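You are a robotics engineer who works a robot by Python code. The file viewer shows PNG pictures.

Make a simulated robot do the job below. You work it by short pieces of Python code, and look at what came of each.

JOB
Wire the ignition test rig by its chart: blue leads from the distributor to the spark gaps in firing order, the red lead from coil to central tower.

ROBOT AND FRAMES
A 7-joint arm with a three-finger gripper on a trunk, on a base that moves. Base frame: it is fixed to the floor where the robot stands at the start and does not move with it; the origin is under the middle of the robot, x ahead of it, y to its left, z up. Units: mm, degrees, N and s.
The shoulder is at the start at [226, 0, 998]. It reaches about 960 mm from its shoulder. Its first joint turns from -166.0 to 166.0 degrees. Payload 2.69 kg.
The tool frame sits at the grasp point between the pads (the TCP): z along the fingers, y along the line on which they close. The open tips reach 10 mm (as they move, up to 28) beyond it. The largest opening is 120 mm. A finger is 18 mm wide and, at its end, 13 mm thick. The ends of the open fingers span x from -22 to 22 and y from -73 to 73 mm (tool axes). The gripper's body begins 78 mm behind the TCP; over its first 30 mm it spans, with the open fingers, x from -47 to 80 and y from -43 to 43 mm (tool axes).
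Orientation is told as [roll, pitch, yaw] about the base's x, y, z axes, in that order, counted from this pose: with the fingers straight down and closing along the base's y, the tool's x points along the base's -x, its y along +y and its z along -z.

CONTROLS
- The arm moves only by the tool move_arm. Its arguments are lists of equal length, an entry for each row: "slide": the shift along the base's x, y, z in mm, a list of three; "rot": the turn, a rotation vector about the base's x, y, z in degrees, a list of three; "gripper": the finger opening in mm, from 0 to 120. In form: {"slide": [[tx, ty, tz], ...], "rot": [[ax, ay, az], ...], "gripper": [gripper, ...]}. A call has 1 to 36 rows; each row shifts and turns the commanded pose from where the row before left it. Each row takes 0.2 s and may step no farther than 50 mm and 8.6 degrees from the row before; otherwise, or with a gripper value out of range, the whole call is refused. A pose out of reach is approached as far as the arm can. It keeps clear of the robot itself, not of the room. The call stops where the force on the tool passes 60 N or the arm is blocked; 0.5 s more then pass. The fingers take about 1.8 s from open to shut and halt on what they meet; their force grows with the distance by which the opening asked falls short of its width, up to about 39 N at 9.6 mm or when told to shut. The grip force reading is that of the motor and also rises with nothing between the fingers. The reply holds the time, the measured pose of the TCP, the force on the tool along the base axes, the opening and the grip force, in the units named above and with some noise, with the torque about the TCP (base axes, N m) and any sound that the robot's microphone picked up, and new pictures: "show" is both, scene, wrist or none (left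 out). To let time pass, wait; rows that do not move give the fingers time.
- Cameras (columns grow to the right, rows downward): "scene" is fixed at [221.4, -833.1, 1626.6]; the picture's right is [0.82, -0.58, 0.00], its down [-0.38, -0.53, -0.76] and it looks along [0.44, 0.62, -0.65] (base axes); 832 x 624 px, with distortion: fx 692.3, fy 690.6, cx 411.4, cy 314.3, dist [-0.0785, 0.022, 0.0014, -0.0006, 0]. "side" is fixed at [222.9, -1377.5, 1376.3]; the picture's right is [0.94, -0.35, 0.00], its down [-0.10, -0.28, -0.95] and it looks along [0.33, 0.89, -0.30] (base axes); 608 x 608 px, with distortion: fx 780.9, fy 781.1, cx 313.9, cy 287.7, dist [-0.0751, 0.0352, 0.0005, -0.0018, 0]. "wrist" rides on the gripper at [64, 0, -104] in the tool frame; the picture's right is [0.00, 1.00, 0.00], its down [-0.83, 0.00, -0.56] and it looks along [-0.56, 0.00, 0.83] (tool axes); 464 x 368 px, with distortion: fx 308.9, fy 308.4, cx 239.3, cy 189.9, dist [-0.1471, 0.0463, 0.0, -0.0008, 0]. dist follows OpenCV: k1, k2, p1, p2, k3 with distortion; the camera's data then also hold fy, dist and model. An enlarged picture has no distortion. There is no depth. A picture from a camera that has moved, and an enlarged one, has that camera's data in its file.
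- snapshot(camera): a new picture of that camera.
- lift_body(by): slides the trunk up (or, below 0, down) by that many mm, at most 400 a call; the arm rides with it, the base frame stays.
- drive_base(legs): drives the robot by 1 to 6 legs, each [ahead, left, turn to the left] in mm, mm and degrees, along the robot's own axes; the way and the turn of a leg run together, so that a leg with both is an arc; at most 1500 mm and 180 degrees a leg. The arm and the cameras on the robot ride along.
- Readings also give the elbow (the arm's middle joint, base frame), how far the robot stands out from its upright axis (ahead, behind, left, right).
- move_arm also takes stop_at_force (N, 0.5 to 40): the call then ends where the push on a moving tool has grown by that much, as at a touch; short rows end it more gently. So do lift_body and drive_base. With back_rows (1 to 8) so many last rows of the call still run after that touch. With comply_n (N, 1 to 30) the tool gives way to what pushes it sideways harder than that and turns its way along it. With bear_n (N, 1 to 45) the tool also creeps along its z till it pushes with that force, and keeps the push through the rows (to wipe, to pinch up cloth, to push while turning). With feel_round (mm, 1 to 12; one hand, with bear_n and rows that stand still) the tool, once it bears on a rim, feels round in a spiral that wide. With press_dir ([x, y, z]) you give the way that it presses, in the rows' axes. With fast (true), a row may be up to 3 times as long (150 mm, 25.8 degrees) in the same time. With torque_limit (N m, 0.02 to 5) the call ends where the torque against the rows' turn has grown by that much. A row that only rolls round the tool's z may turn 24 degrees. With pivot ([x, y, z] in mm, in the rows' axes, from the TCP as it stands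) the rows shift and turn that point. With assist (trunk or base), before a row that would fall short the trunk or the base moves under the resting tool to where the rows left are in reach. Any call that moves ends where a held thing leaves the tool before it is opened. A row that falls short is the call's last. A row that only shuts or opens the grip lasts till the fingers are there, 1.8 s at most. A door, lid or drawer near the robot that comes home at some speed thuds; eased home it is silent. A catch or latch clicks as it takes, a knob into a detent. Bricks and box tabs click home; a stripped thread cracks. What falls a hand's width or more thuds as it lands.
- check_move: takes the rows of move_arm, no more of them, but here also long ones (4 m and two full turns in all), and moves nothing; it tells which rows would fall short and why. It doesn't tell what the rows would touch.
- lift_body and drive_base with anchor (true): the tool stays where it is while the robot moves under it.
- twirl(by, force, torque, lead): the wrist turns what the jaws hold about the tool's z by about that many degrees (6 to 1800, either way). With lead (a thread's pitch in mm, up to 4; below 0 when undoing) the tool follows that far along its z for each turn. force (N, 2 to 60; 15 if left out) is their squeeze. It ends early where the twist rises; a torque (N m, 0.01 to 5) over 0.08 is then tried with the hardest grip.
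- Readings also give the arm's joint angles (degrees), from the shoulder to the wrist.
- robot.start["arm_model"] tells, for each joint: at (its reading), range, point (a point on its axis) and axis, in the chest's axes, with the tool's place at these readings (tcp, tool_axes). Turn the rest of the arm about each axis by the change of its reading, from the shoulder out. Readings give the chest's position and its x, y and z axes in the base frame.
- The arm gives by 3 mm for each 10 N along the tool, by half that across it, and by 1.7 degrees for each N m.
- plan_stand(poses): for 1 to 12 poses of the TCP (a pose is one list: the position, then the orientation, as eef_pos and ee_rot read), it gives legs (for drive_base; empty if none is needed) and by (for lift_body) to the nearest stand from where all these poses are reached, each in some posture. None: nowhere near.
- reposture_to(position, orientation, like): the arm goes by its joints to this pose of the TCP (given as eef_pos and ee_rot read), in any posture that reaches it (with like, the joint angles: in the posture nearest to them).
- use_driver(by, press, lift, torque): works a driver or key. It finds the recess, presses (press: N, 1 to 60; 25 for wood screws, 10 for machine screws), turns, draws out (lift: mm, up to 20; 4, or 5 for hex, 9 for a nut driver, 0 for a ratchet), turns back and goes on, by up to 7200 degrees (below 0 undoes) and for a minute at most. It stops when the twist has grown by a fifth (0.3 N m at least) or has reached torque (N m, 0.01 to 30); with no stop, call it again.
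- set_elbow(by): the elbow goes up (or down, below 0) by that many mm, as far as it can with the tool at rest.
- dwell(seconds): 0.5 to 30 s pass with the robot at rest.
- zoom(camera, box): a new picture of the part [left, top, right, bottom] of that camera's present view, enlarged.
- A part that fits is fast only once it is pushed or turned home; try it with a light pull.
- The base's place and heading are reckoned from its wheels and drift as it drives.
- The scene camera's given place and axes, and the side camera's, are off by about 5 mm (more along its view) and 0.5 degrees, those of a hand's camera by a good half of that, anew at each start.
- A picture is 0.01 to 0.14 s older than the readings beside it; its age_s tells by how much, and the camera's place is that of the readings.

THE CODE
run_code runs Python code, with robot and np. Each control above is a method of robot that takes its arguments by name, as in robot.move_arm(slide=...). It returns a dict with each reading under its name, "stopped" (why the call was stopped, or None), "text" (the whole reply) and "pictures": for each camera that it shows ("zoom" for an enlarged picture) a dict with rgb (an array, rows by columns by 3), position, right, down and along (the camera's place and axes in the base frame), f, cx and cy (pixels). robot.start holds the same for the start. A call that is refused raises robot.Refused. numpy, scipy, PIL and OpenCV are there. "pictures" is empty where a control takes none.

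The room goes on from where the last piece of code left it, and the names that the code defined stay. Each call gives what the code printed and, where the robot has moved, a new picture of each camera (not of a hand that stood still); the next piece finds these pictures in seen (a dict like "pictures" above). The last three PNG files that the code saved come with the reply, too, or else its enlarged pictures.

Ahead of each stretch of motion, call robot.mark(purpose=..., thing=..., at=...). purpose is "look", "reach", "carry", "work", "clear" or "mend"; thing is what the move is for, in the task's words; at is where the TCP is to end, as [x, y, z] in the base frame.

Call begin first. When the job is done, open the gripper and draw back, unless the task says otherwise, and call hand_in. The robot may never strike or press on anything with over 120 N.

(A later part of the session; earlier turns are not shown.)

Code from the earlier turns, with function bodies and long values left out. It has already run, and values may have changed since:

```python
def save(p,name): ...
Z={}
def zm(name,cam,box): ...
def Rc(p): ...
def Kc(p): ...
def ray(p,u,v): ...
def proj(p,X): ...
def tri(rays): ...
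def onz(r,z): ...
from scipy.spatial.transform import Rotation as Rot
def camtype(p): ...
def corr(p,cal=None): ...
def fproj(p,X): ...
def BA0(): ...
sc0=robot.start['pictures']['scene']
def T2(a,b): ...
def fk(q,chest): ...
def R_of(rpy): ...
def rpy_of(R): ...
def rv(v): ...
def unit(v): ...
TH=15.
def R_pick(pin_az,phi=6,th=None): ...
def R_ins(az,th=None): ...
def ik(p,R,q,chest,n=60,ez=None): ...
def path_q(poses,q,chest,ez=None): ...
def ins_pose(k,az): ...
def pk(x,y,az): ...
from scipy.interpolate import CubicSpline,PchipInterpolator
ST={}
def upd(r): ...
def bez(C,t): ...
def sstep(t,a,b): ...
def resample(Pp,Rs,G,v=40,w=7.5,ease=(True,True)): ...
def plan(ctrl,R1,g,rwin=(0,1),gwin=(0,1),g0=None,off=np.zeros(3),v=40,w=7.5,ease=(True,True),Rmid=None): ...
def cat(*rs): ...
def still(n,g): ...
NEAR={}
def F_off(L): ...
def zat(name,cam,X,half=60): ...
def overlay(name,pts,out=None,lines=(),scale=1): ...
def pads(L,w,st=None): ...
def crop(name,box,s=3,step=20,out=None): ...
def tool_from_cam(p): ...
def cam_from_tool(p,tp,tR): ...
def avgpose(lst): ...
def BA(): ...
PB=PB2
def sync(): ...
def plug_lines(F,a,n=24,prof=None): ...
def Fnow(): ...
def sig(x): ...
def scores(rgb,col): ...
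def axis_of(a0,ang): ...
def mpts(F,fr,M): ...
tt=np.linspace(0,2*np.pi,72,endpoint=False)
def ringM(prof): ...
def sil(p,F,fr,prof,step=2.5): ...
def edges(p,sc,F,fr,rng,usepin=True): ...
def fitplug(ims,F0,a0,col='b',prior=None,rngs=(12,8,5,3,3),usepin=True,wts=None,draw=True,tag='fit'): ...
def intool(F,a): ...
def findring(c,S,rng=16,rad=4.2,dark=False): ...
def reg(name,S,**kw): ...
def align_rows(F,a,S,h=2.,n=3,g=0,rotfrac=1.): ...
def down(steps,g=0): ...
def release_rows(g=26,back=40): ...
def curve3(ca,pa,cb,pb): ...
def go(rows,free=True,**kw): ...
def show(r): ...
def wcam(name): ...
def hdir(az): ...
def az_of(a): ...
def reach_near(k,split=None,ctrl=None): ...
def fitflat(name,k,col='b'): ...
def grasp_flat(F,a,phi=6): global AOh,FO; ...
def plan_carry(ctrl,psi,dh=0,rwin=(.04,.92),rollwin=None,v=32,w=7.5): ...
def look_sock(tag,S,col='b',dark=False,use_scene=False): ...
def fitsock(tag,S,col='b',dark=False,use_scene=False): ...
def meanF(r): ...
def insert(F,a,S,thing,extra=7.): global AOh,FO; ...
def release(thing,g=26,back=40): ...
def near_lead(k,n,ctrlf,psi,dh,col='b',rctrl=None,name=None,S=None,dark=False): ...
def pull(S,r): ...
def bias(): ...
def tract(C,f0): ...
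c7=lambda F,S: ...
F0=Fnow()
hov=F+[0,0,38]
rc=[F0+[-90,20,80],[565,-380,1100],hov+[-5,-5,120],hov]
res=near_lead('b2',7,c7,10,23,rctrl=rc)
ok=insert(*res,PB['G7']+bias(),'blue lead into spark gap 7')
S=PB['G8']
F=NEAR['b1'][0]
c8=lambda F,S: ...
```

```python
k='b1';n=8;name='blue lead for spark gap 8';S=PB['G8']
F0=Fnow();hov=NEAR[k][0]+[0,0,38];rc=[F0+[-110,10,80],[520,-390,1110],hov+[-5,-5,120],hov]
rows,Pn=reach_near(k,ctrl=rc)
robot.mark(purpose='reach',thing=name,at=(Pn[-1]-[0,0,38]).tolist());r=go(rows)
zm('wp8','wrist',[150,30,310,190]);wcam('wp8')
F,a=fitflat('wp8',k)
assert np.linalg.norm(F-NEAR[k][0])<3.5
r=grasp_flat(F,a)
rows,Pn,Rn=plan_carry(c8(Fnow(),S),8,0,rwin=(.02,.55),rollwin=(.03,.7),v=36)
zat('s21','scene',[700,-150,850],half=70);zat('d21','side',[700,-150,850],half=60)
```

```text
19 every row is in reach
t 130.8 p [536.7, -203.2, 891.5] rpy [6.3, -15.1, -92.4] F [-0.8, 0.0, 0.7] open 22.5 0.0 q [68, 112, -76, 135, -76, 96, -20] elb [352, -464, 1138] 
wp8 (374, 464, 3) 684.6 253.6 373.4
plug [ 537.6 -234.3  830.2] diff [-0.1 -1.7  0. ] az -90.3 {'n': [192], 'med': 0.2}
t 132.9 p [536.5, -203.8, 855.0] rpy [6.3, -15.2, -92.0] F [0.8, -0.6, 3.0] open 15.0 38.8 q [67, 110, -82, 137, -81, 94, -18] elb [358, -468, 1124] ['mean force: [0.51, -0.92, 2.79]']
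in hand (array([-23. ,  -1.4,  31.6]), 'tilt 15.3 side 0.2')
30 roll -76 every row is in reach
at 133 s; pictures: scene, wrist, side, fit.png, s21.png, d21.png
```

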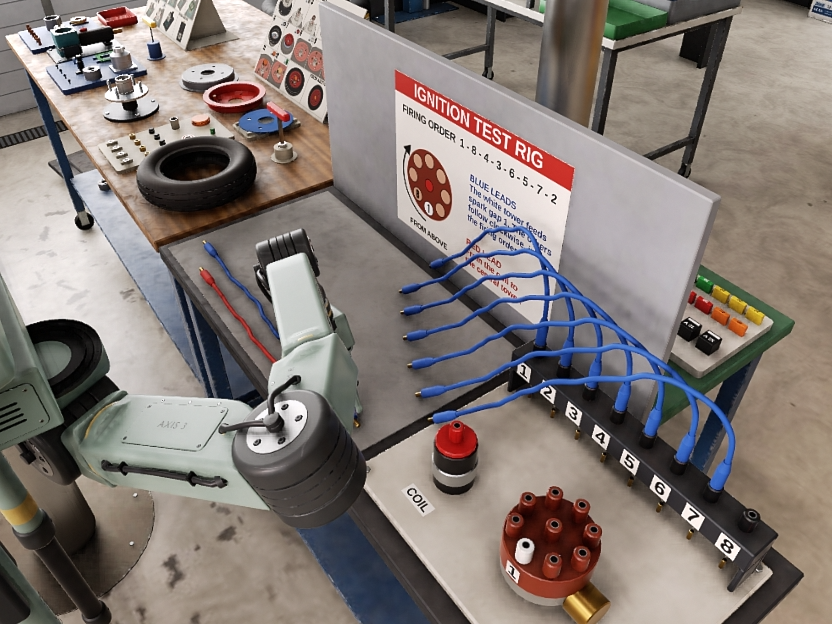

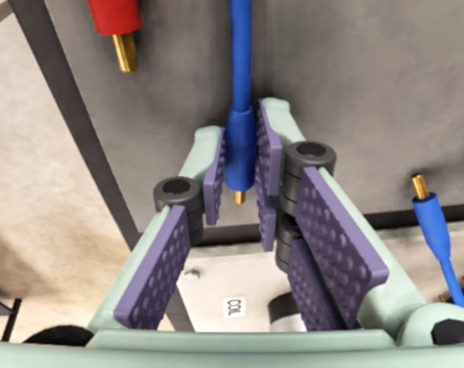

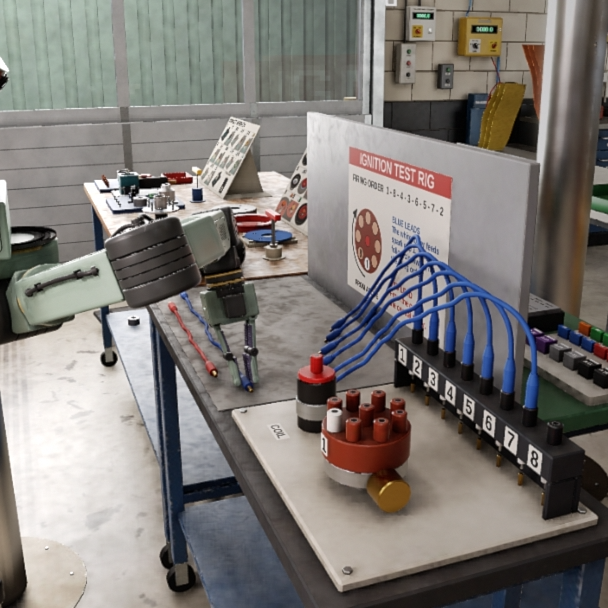

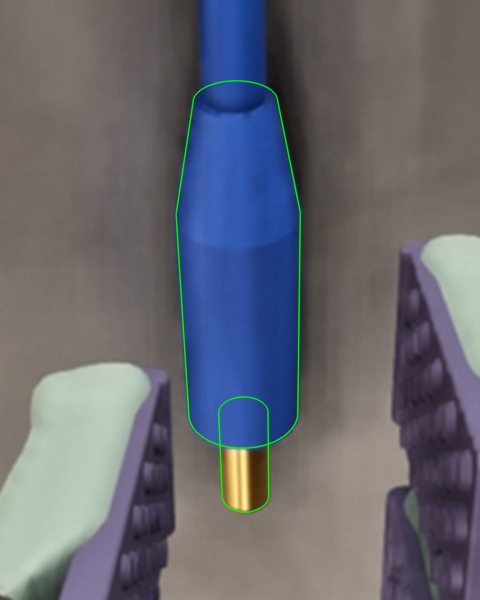

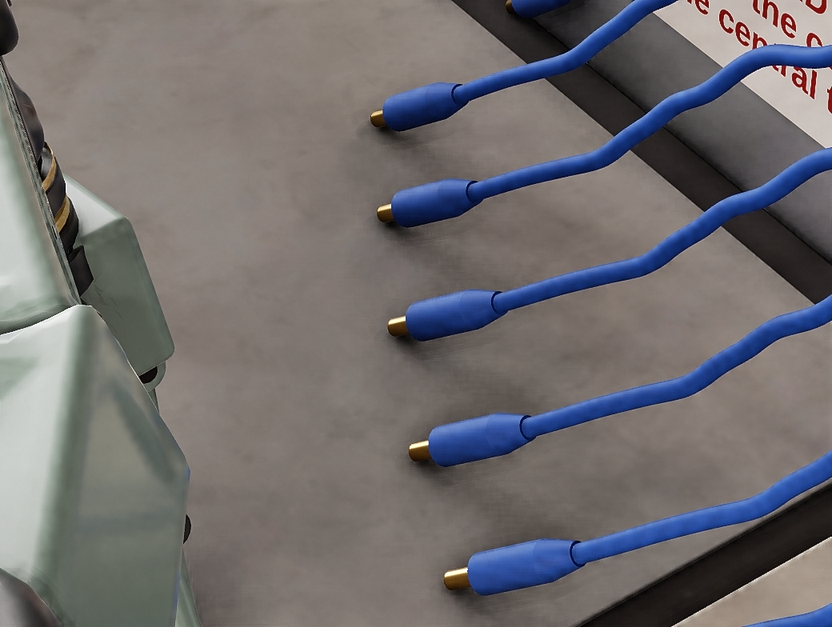

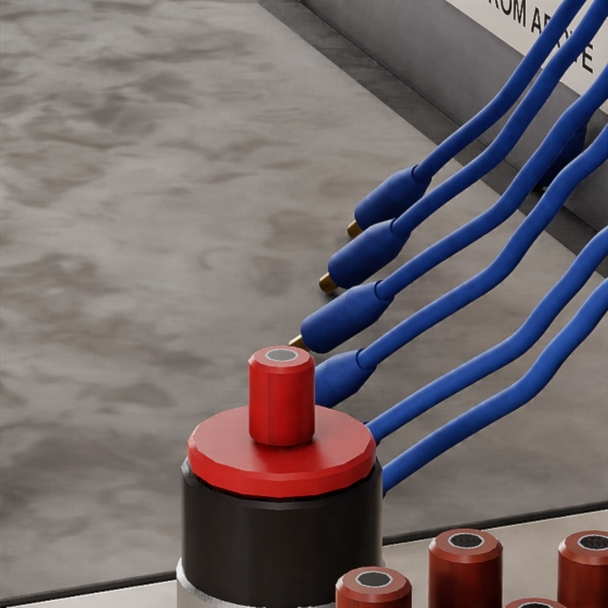

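```python
FO=np.array([-23.2,-.5,30.6])
rows,Pn,Rn=plan_carry(c8(Fnow(),S),8,0,rwin=(.02,.55),rollwin=(.03,.7),v=36)
robot.mark(purpose='carry',thing=name,at=(Pn[-1]-[0,0,27]).tolist());r=go(rows)
res=look_sock('g8',S)
```

```text
30 roll -76 every row is in reach
t 139.3 p [757.1, -710.7, 1001.4] rpy [-0.7, 74.7, -172.6] F [0.7, 0.2, -0.8] open 15.0 38.6 q [82, 78, -52, 56, -70, 58, -50] elb [276, -519, 941] 
wg8 (374, 464, 3) 706.9 230.1 222.4
wrist ring [228.1 268. ] shift [-0.7  0.  -0.5] 92
wrist+grasp (array([-23.8,  -0.4,  31. ]), 'tilt 13.8 side -0.1') [-0.6 -0.8  9.4] [ 1.5  0.3 57.3] {'n': [180], 'med': 0.78}
both (array([-23.1,  -0.4,  30.4]), 'tilt 14.4 side -0.1') tip-socket [-0.9 -0.9 10.3] lean [ 0.9  0.3 57.3] {'n': [177, 106], 'med': 0.54}
at 140 s; pictures: scene, wrist, side, wg8.png, dg8.png, fit.png
```

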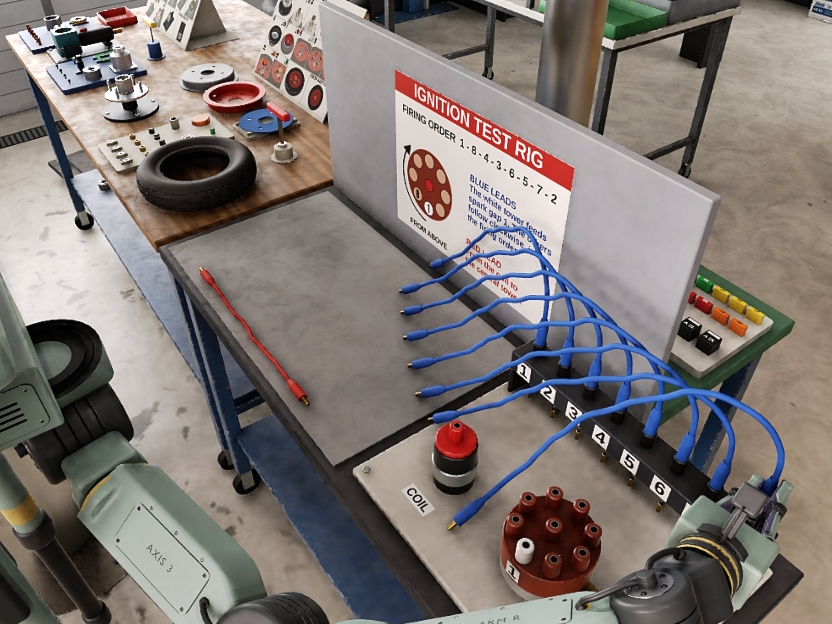

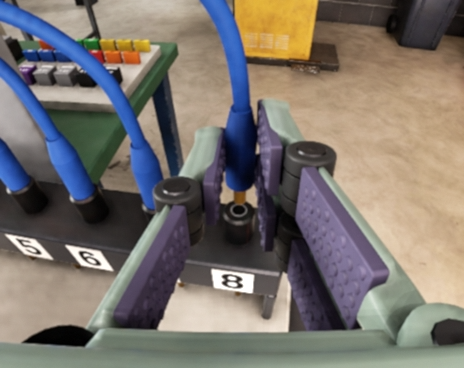

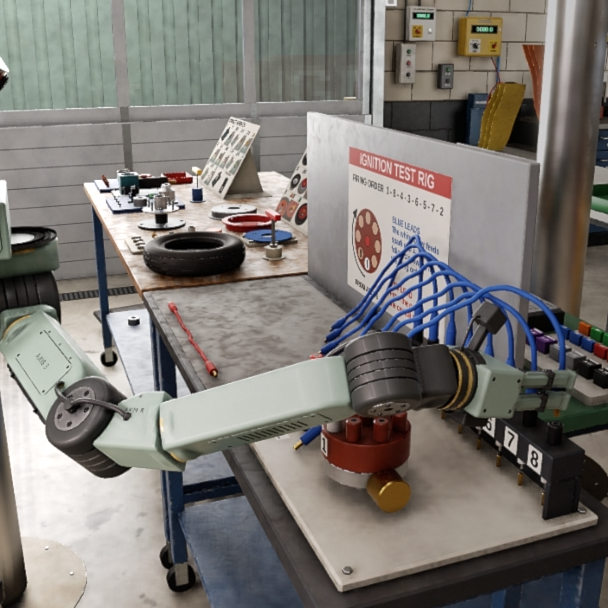

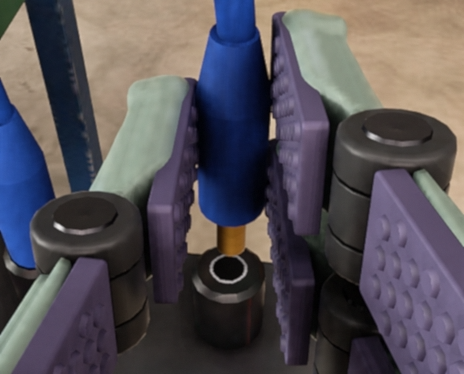

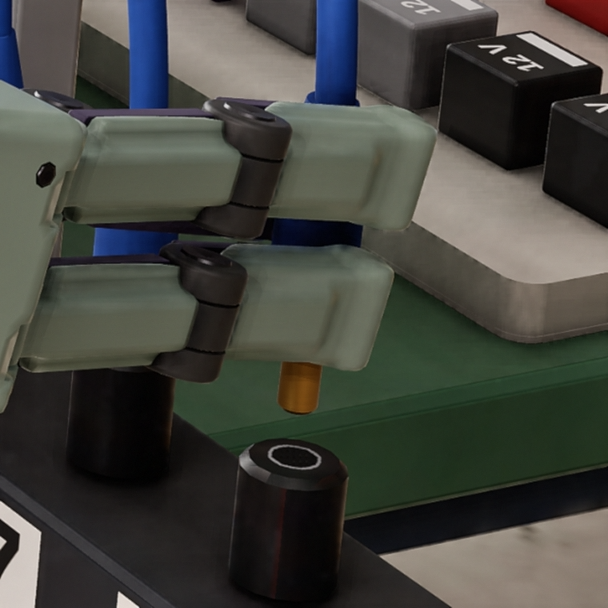

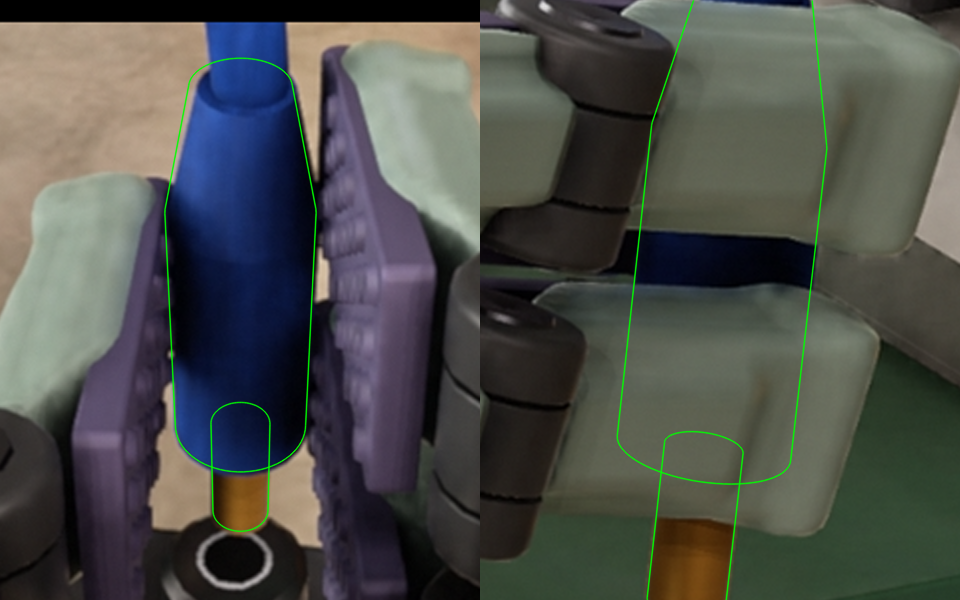

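```python
ok=insert(*res,PB['G8']+bias(),'blue lead into spark gap 8');print(ok)
if ok:
    release('blue lead in spark gap 8')
zat('s22','scene',[535,-455,855],half=45);zat('d22','side',[535,-455,855],half=45)
```

```text
t 141.5 p [758.1, -709.3, 986.6] rpy [-1.3, 75.9, -173.2] F [-0.5, -0.7, 1.9] open 15.0 38.7 q [82, 76, -52, 57, -70, 56, -51] elb [274, -517, 925] 
 depth [-0.7 -0.1 10.9]
t 143.6 p [756.8, -708.7, 973.6] rpy [-0.7, 76.5, -172.6] F [1.2, -3.0, 10.7] open 15.0 38.6 q [82, 74, -52, 58, -70, 55, -52] elb [272, -515, 920] ['heard: snap']
 depth [-0.8 -0.1 -1.5]
t 144.8 p [757.7, -710.7, 974.6] rpy [-1.8, 75.4, -173.6] F [-1.8, -0.5, -4.7] open 15.0 38.9 q [82, 75, -53, 58, -70, 56, -52] elb [271, -514, 924] ['mean force: [-1.87, 0.08, -2.95]']
 pull -2.95 [-0.8 -0.9 -0.8]
t 145.9 p [757.9, -710.6, 974.7] rpy [-1.7, 75.1, -173.5] F [-3.0, -0.2, -6.7] open 15.0 38.8 q [82, 75, -53, 58, -70, 56, -51] elb [274, -512, 928] ['mean force: [-2.56, -0.27, -7.97]']
 pull -7.97 [-0.5 -1.  -0.7]
True
t 147.2 p [716.8, -713.8, 983.6] rpy [-1.1, 75.9, -173.1] F [-0.3, -0.5, -0.1] open 25.6 0.1 q [87, 74, -52, 63, -70, 58, -50] elb [242, -520, 918]
at 147 s; pictures: scene, wrist, side, s22.png, d22.png
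```

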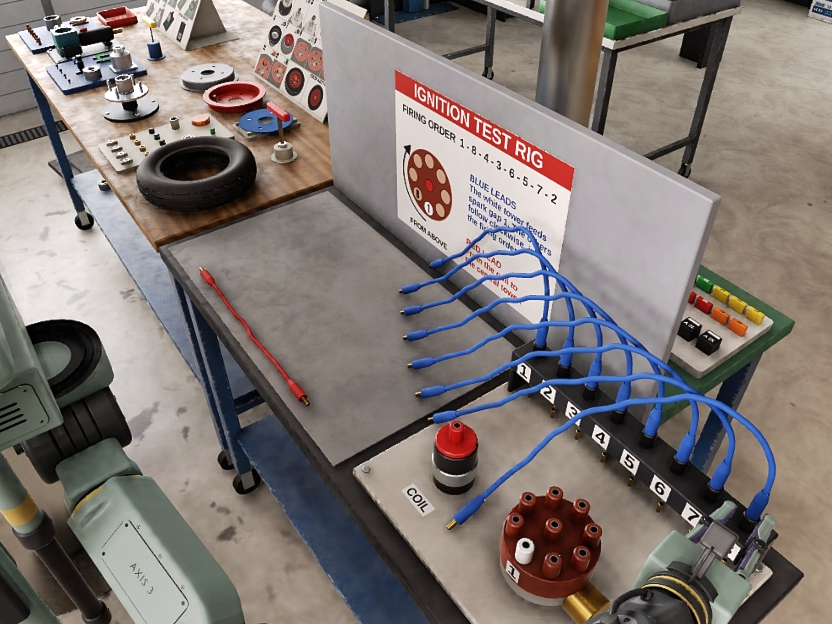

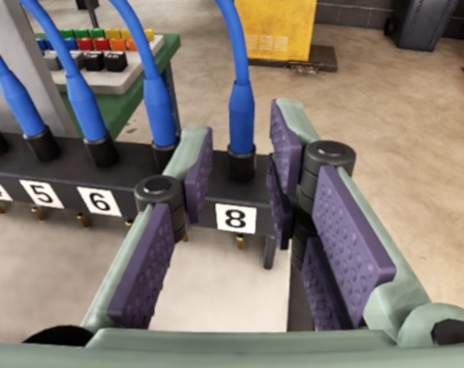

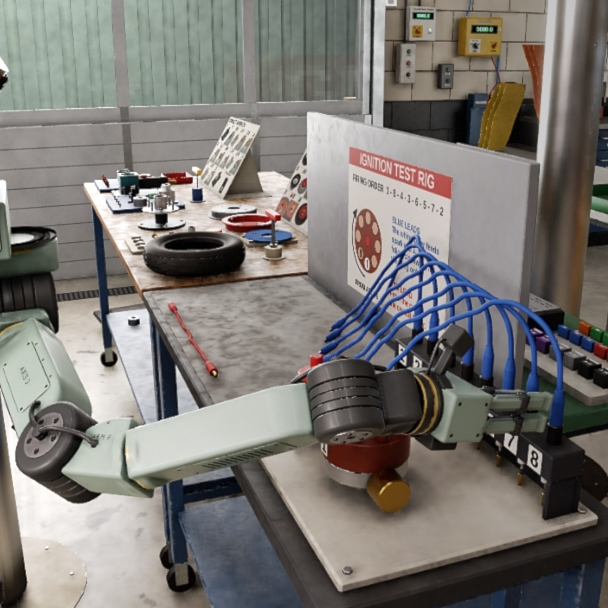

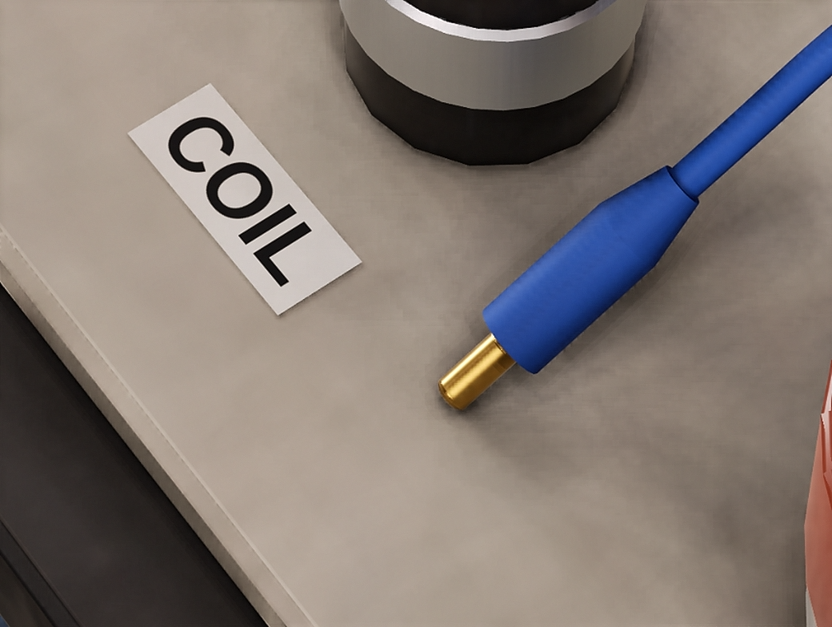

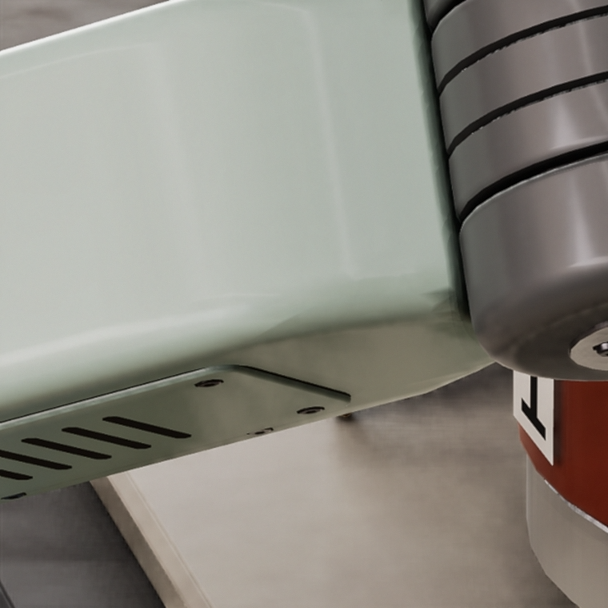

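```python
def foot_fit(ims,tip_px,im0,n,zs,inc=33,draw=True,tag='fit',wz=3):
    tip=onz(ray(corr(Z[im0]),*tip_px),zs+2.7);h=unit(np.r_[(PB['G%d'%n]-tip)[:2],0]);a0=h*np.cos(np.radians(inc))+np.array([0,0,np.sin(np.radians(inc))])
    F0=tip+16*a0
    F,a,info=fitplug(ims,F0,a0,prior=lambda F,a:np.r_[(F-F0)/6,((F-16*a)[2]-zs-2.7)*wz,(a-a0)*57.3/8],rngs=(25,16,10,6,3,3),draw=draw,tag=tag)
    print(n,'F',F,'tip',F-16*a,'pin az %.1f incl %.1f'%(az_of(a),np.degrees(np.arcsin(a[2]))),info);return F,a
FOOT={}
FOOT[8]=foot_fit(['s22'],(452,399),'s22',8,832)
FOOT[7]=foot_fit(['s20'],(455,414),'s20',7,829,draw=False)
FOOT[6]=foot_fit(['s21'],(448,579),'s21',6,822.7,draw=False)
FOOT[5]=foot_fit(['s21','d21'],(412,452),'s21',5,822.7,draw=False)
FOOT[4]=foot_fit(['s21','d21'],(391,326),'s21',4,822.7,tag='f4')
FOOT[3]=foot_fit(['s21','d21'],(380,213),'s21',3,822.7,draw=False)
FOOT[2]=foot_fit(['s21','d21'],(373,119),'s21',2,822.7,draw=False)
def arch_open(n):
    F,a=FOOT[n];tip=F-16*a;G=PB['G%d'%n];D=np.linalg.norm((G-tip)[:2])
    d=np.array([0,50,104,140,180,230,275,320,355,378,385,385])/385;z=np.array([0,33,80,120,162,205,230,236,222,195,165,120])+825
    t=np.linspace(0,11,70);dd=np.interp(t,np.arange(12),d);zz=np.interp(t,np.arange(12),z)
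    return np.c_[tip[0]+dd*(G[0]-tip[0]),tip[1]+dd*(G[1]-tip[1]),zz]
CAB={n:arch_open(n) for n in FOOT}
c1=np.array([[861,10,821],[860,-35,861],[855,-94,918],[855,-123,957],[853,-154,996],[836,-207,1036],[826,-249,1064],[798,-324,1060],[787,-350,1030],[783,-355,945]],float)
CAB[1]=PchipInterpolator(np.arange(10),c1)(np.linspace(0,9,70))
def boxpts(x,y,z,st=8):
    g=[np.linspace(a,b,max(2,int((b-a)/st)+1)) for a,b in(x,y,z)];p=np.stack(np.meshgrid(*g),-1).reshape(-1,3)
    m=np.zeros(len(p),bool)
    for i,(a,b) in enumerate((x,y,z)): m|=np.isclose(p[:,i],a)|np.isclose(p[:,i],b)
    return p[m]
def handpts(w):
    h=w/2;o={}
    o['tips']=np.vstack([boxpts((-22,22),(h,h+13),(-20,25),5),boxpts((-9,9),(-h-13,-h),(-20,25),5)])
    o['links']=np.vstack([boxpts((-24,24),(h+3,h+22),(-40,-20)),boxpts((-11,11),(-h-22,-h-3),(-40,-20)),boxpts((-22,22),(h+8,max(36,h+22)),(-78,-40)),boxpts((-9,9),(-max(36,h+22),-h-8),(-78,-40))])
    o['body']=np.vstack([boxpts((-32,32),(-36,36),(-135,-78)),boxpts((-47,-32),(-20,20),(-125,-85))])
    o['cam']=np.vstack([boxpts((58,95),(-18,18),(-138,-98)),boxpts((32,58),(-8,8),(-145,-118))])
    sp=np.random.RandomState(0).randn(250,3);sp=sp/np.linalg.norm(sp,axis=1)[:,None]*55+[0,0,-235]
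    o['wrist']=np.vstack([sp]+[np.c_[38*np.cos(tt[::4]),38*np.sin(tt[::4]),np.full(18,z)] for z in range(-190,-134,11)])
    return o
from scipy.spatial import cKDTree
def cyl(X,c,r,z1): 
    d=np.linalg.norm(X[:,:2]-c[:2],axis=1)-r;h=X[:,2]-z1
    return np.where((d<0)&(h<0),np.maximum(d,h),np.hypot(np.maximum(d,0),np.maximum(h,0)))
def boxd(X,lo,hi):
    d=np.maximum(np.array(lo)-X,X-np.array(hi));return np.linalg.norm(np.maximum(d,0),axis=1)+np.minimum(d.max(1),0)
PLUGGED={'G%d'%i for i in range(1,9)}
def clearance(Pn,Rn,w,skip=(),lim=25):
    H=handpts(w);T={n:cKDTree(c) for n,c in CAB.items() if n not in skip};best={}
    from scipy.spatial.transform import Slerp
    t=np.arange(0,len(Pn)-.99,.5);Pi=np.stack([np.interp(t,np.arange(len(Pn)),Pn[:,i]) for i in range(3)],1);Ri=Slerp(np.arange(len(Pn)),Rn)(t).as_matrix()
    for ti,p,R in zip(t,Pi,Ri):
        for part,pts in H.items():
            X=p+pts@R.T
            D={'coil':np.minimum(cyl(X,PB['CO'],31,921),cyl(X,PB['CO'],10,945)).min(),'cap':cyl(X,PB['TC'],60,921).min(),'board':boxd(X,[868,-485,0],[900,392,1222]).min(),'bar':boxd(X,[760,-735,0],[808,-325,921]).min(),'table':min(boxd(X,[455,-780,700],[900,400,823]).min(),boxd(X,[488,-760,700],[850,-311,832]).min())}
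            for k in PB:
                if k[0] in 'TG' and k not in skip: D[k]=min(cyl(X,PB[k],10,945).min(),cyl(X,PB[k],7.5,985).min() if k in PLUGGED else 999)
            if 'CO' in PLUGGED and 'CO' not in skip: D['CO']=cyl(X,PB['CO'],7.5,985).min()
            for n,tr in T.items(): D['lead%s'%n]=tr.query(X)[0].min()-3.5
            for k,v in D.items():
                if v<best.get(k,(lim,))[0]: best[k]=(round(float(v),1),part,float(ti))
    print('near:',best);return best
def R_inc(a,phi=0,th=None):
    th=TH if th is None else th;t=np.radians(th);dn=np.array([0,0,-1.]);dn=unit(dn-a*(a@dn))
    x=a*np.cos(t)+dn*np.sin(t);z=-a*np.sin(t)+dn*np.cos(t)
    return rv(a*phi)@np.array([x,np.cross(z,x),z]).T
FI=np.array([-24.,0,28.])
def plan_reach_foot(n,ctrlf,phi=0,back=38,g=26,rwin=(0,.95),th=None,Rmid=None):
    F,a=FOOT[n];Rp=R_inc(a,phi,th);hov=F-Rp[:,2]*back;F0=ST['p']+ST['R']@FI
    rows,Pn,Rn=plan(ctrlf(F0,hov,-Rp[:,2]),Rp,g,g0=ST['g'],off=FI,v=45,w=8.2,rwin=rwin,Rmid=Rmid)
    print(len(rows['slide']),robot.check_move(**rows)['text'],'tool z',Rp[:,2]*100);clearance(Pn,Rn,g);return rows,Pn,Rn
rows,Pn,Rn=plan_reach_foot(8,lambda F0,h,u:[F0+[-130,-10,60],[450,-600,1050],h+u*110,h])
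print((Pn+Rn.apply(FI)).round(0)[::2])
```

```text
8 F [ 552.6 -461.9  838.6] tip [ 537.1 -462.9  835. ] pin az -176.6 incl 13.2 {'n': [291], 'med': 0.43}
7 F [ 632.1 -312.2  842.4] tip [ 627.3 -301.3  831.7] pin az 114.1 incl 41.7 {'n': [132], 'med': 0.23}
6 F [ 651.  -256.2  835.2] tip [ 645.3 -245.   825.4] pin az 116.9 incl 38.1 {'n': [100], 'med': 0.29}
5 F [ 676.2 -198.7  835.5] tip [ 671.5 -187.1  825.5] pin az 112.0 incl 38.6 {'n': [86, 25], 'med': 0.31}
4 F [ 707.4 -140.9  835.8] tip [ 703.  -129.1  826. ] pin az 110.5 incl 38.0 {'n': [75, 55], 'med': 0.3}
3 F [740.5 -84.9 835.6] tip [737.7 -72.8 825.6] pin az 102.9 incl 38.8 {'n': [69, 71], 'med': 0.36}
2 F [771.8 -34.8 835.6] tip [769.6 -22.8 825.3] pin az 100.2 incl 39.9 {'n': [64, 63], 'med': 0.89}
15 every row is in reach tool z [  -3.1   -0.2 -100. ]
near: {'T4': (18.1, 'tips', 11.5), 'coil': (-1.5, 'tips', 15.0), 'cap': (24.7, 'tips', 12.0), 'lead8': (15.6, 'tips', 15.0), 'lead7': (22.0, 'cam', 15.0)}
[[ 739. -711.  954.]
 [ 696. -709.  972.]
 [ 614. -679. 1001.]
 [ 562. -632. 1011.]
 [ 537. -581. 1006.]
 [ 532. -528.  984.]
 [ 547. -475.  929.]
 [ 554. -462.  883.]]
at 147 s; pictures: scene, wrist, side, fit.png, f4.png
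```

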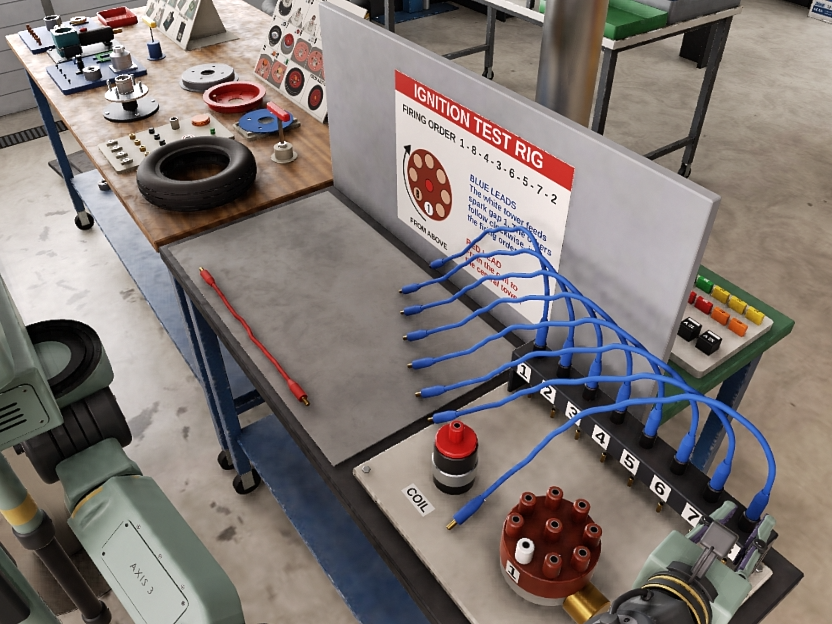

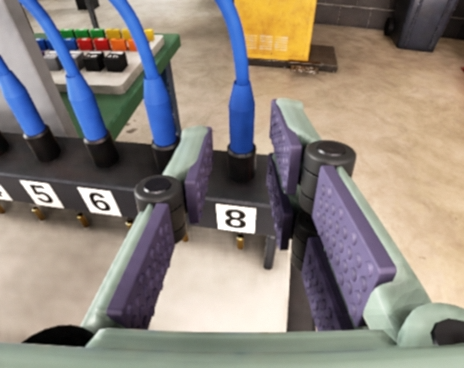

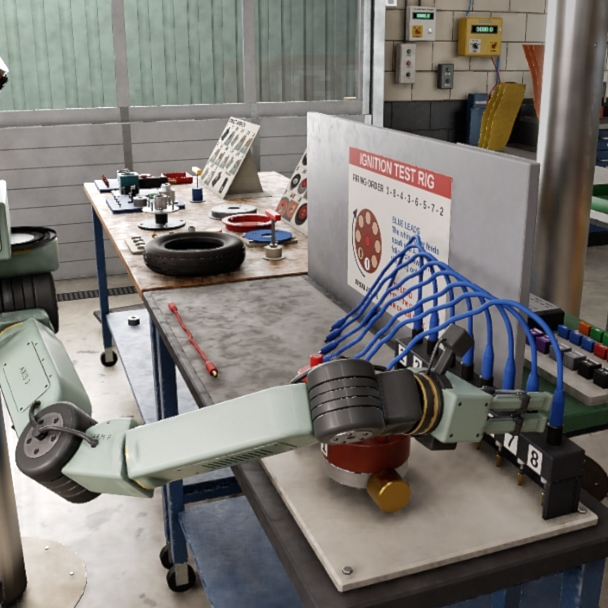

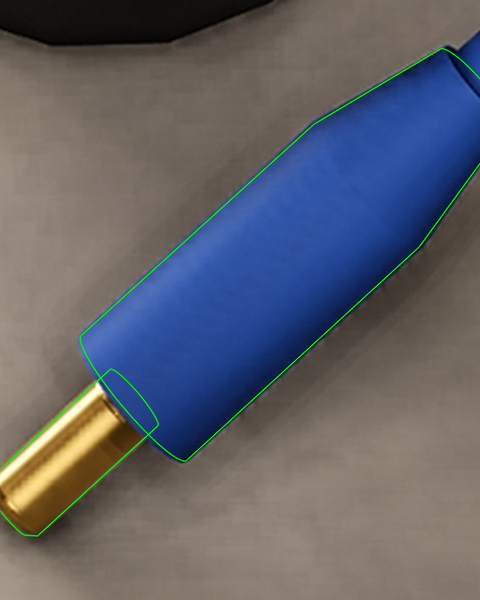

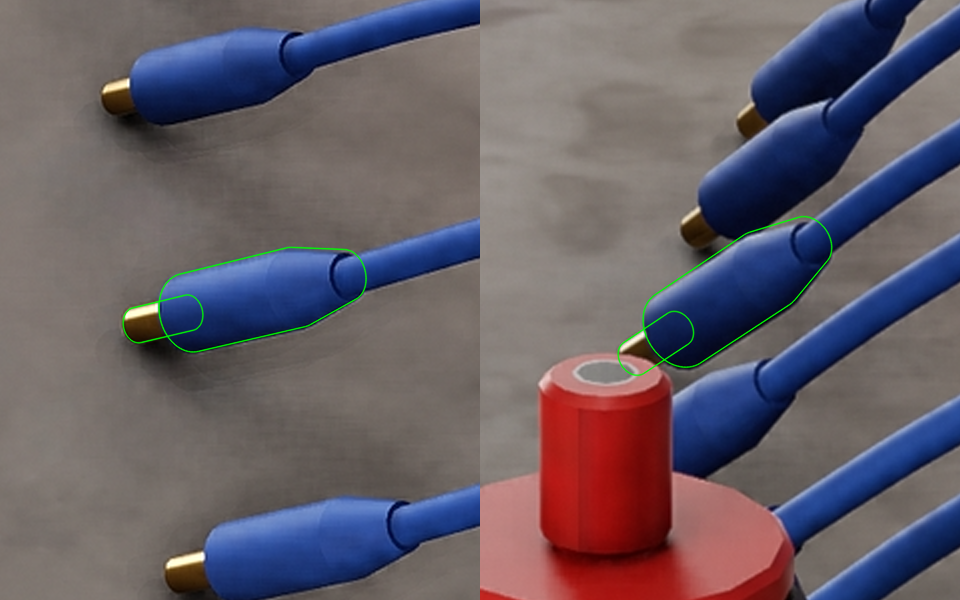

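```python
tip=onz(ray(corr(Z['s22']),452,399),834.7);h=unit(np.r_[(PB['G8']-tip)[:2],0]);hp=np.array([-h[1],h[0],0]);a0=h*np.cos(.75)+np.array([0,0,np.sin(.75)]);F0=tip+16*a0
F,a,info=fitplug(['s22'],F0,a0,prior=lambda F,a:np.r_[(F-F0)/6,((F-16*a)[2]-834.7)*10,(a@hp)*57.3*3],rngs=(25,16,10,6,3,3));print(F,az_of(a),np.degrees(np.arcsin(a[2])),info)
FOOT[8]=(F,a);CAB[8]=arch_open(8)
rows,Pn,Rn=plan_reach_foot(8,lambda F0,h,u:[F0+[-130,-10,60],[440,-600,1050],h+u*110,h])
print((Pn+Rn.apply(FI)).round(0)[::2])
Rp=R_inc(a);clearance(np.array([F-Rp@FI]*2),Rot.from_matrix([Rp]*2),26)
```

```text
[ 543.9 -467.5  849.1] 135.9512519703758 63.83556012732477 {'n': [152], 'med': 0.88}
14 would fall short: row 10, 11, 12 (row 10: joint 4 at its end (1 is at the shoulder); short by 6.0 mm and 1.0 degrees; the last pose is in reach with the trunk moved by -50.0 mm; with assist the robot looks for a place from which the rows are in reach) tool z [ 54.1 -52.3 -65.8]
near: {'coil': (21.7, 'tips', 14.0)}
[[ 739. -711.  954.]
 [ 696. -709.  972.]
 [ 616. -680.  997.]
 [ 547. -624. 1005.]
 [ 500. -550.  991.]
 [ 485. -472.  951.]
 [ 510. -439.  892.]
 [ 523. -448.  874.]]
near: {'coil': (12.9, 'links', 1.0), 'table': (20.5, 'tips', 0.0), 'lead8': (19.2, 'tips', 0.0)}
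at 147 s; pictures: scene, wrist, side, fit.png
```

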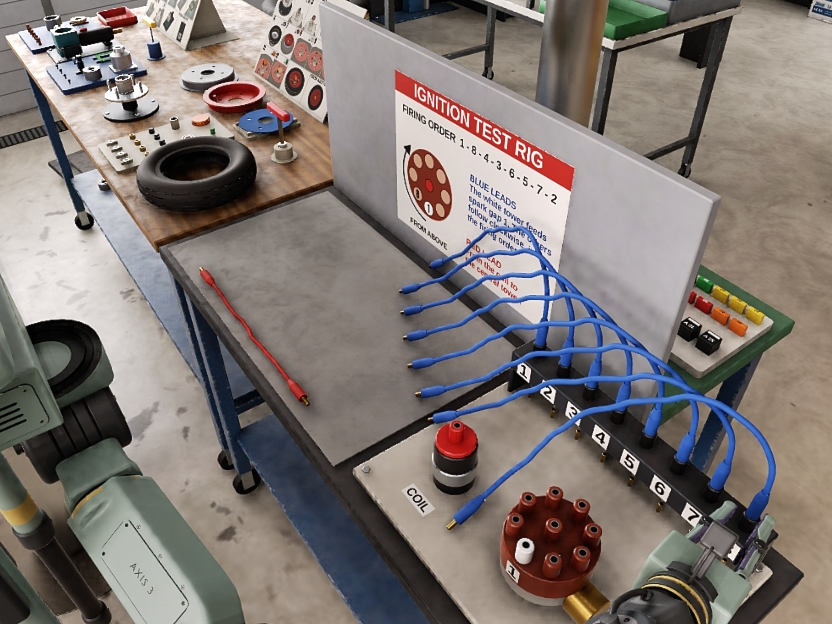

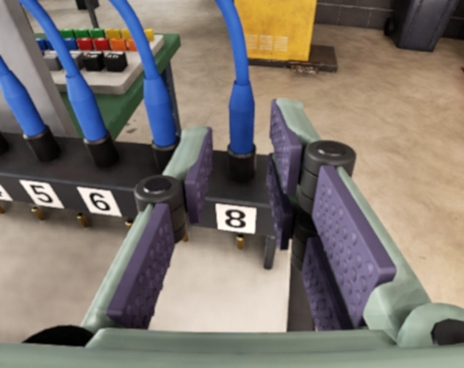

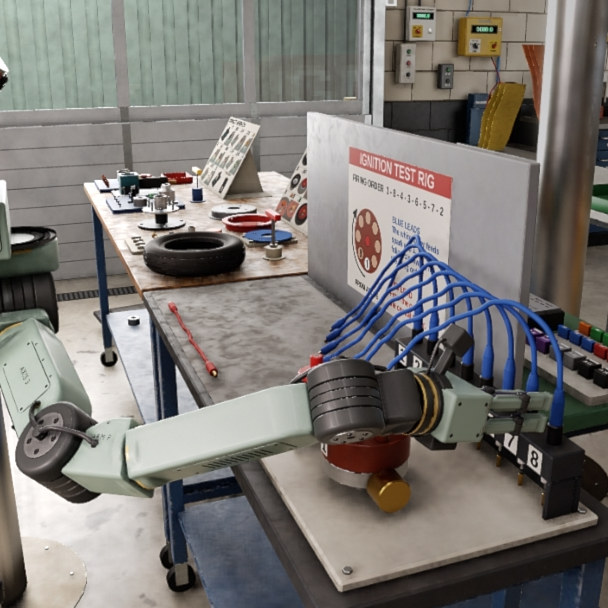

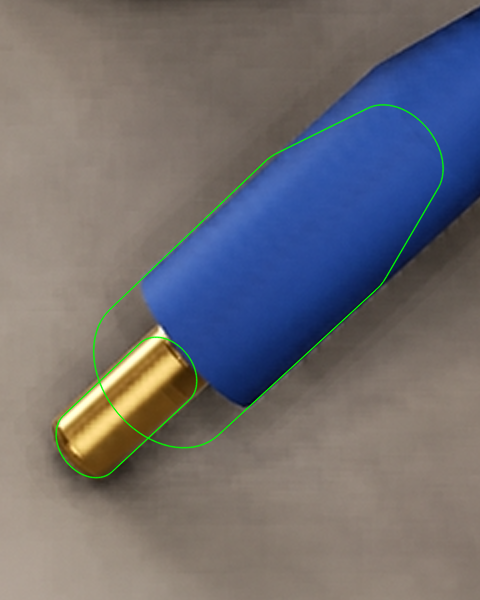

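```python
import os,glob
fs=sorted(glob.glob('*side*.png'),key=os.path.getmtime);print(fs[-5:])
v=unit(tip-corr(sc0)['position']);a1=unit([.972,.058,.228]);a0=unit(a1-.36*v);F0=tip+16*a0
F,a,info=fitplug(['s22'],F0,a0,prior=lambda F,a:np.r_[(F-F0)/6,((F-16*a)[2]-834.7)*10,(a-a0)*57.3/3],rngs=(10,6,3,3));print(F,az_of(a),np.degrees(np.arcsin(a[2])),info)
zat('s23','scene',[660,-560,950],half=120);zat('d23','side',[700,-560,1000],half=90)
```

```text
['g_side.png']
[ 550.5 -464.4  843.8] 172.66425630368335 34.89106185964115 {'n': [291], 'med': 0.28}
at 147 s; pictures: fit.png, s23.png, d23.png
```

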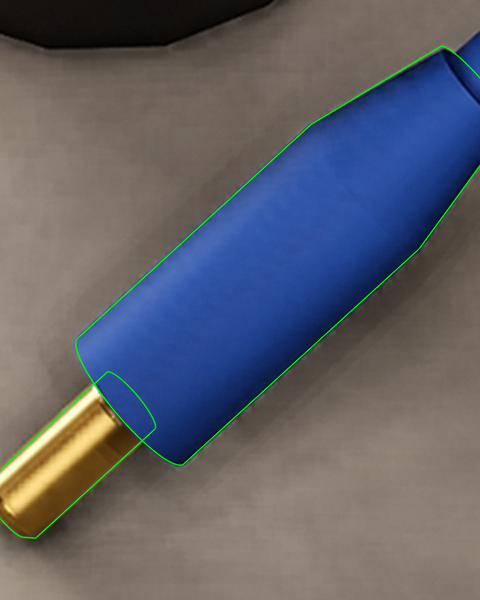

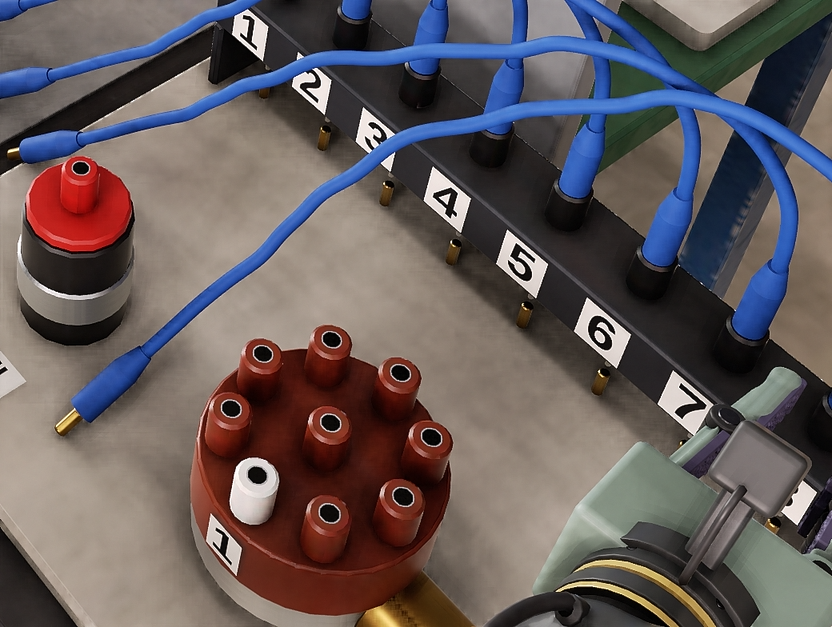

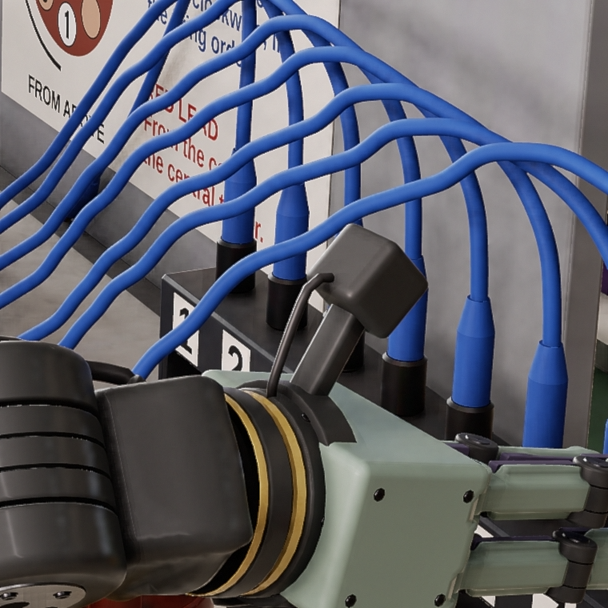

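```python
FOOT[8]=(F,a)
curve3('s23',[(250,264),(320,196),(400,141),(480,122),(560,106),(680,98),(760,120),(820,160)],'d23',[(140,372),(185,328),(240,270),(300,243),(370,203),(440,183),(500,153),(560,156),(607,182)])
CAB[8]=PchipInterpolator(np.arange(8),np.array([F,F+44*a,[640,-480,915],[690,-505,975],[735,-560,1030],[765,-630,1060],[780,-690,1040],[781,-705,985]]))(np.linspace(0,7,70))
for phi in(0,8,-8):
    Rp=R_inc(a,phi);print(phi,Rp[:,2]*100);clearance(np.array([F-Rp@FI]*2),Rot.from_matrix([Rp]*2),24)
```

```text
(250, 264) []
(320, 196) [[671.0, -491.0, 953.0]]
(400, 141) [[696.0, -511.0, 994.0]]
(480, 122) [[717.0, -535.0, 1017.0]]
(560, 106) [[734.0, -561.0, 1039.0]]
(680, 98) [[754.0, -600.0, 1067.0]]
(760, 120) [[764.0, -630.0, 1074.0]]
(820, 160) []
0 [ 33.7  -4.3 -94. ]
near: {'coil': (3.9, 'links', 0.0), 'table': (15.3, 'tips', 0.0), 'lead8': (8.1, 'tips', 0.0), 'cap': (20.3, 'links', 1.0)}
8 [ 34.9   9.1 -93.3]
near: {'coil': (8.2, 'tips', 1.0), 'cap': (14.0, 'links', 0.0), 'table': (12.5, 'tips', 1.0), 'lead8': (8.2, 'tips', 0.0), 'T4': (24.0, 'links', 0.0)}
-8 [ 31.5 -17.6 -93.3]
near: {'coil': (-1.7, 'links', 1.0), 'table': (16.7, 'tips', 1.0), 'lead8': (8.0, 'tips', 0.0)}
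at 147 s; pictures: none, as the robot has not moved
```

```python
CAB[8]=PchipInterpolator(np.arange(9),np.array([F,F+44*a,[635,-478,912],[671,-491,953],[696,-511,994],[734,-561,1039],[764,-630,1074],[780,-690,1045],[781,-705,985]]))(np.linspace(0,8,70))
rows,Pn,Rn=plan_reach_foot(8,lambda F0,h,u:[F0+[-130,-10,60],[480,-600,1050],h+u*110,h],phi=10,g=24)
print((Pn+Rn.apply(FI)).round(0)[::2])
def fit_foot_w(n,ims,tag):
    zm('wf'+tag,'wrist',[160,50,320,210]);wcam('wf'+tag);F0,a0=FOOT[n]
    F,a,info=fitplug(['wf'+tag]+ims,F0,a0,prior=lambda F,a:np.r_[(F-F0)/3,(a-a0)*57.3/3],rngs=(14,8,5,3,3),wts=[.7]+[1]*len(ims))
    print('foot',n,'F',F,'diff',F-F0,'pin az %.1f incl %.1f'%(az_of(a),np.degrees(np.arcsin(a[2]))),info);return F,a
if 'every row' in robot.check_move(**rows)['text']:
    robot.mark(purpose='reach',thing='free plug of the lead from spark gap 8',at=(F-Rn[-1].as_matrix()@FI).tolist());r=go(rows)
    F,a=fit_foot_w(8,['s22'],'8')
```

```text
13 every row is in reach tool z [ 35.1  12.4 -92.8]
near: {'T8': (21.6, 'tips', 9.5), 'cap': (18.9, 'tips', 10.5), 'coil': (17.9, 'tips', 13.0)}
[[ 739. -711.  954.]
 [ 696. -709.  973.]
 [ 614. -677. 1001.]
 [ 548. -616. 1009.]
 [ 516. -548.  988.]
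 [ 520. -486.  929.]
 [ 535. -470.  885.]]
t 150.3 p [549.5, -474.6, 913.4] rpy [-8.8, 20.2, 175.3] F [0.6, 0.1, -0.3] open 24.6 0.0 q [108, 96, -73, 114, -73, 81, 11] elb [115, -517, 1043] 
wf8 (374, 464, 3) 694.1 230.0 328.0
foot 8 F [ 550.1 -464.8  844.6] diff [-0.3 -0.4  0.8] pin az 172.5 incl 35.1 {'n': [177, 291], 'med': 0.38}
at 150 s; pictures: scene, wrist, side, wf8.png, fit.png
```

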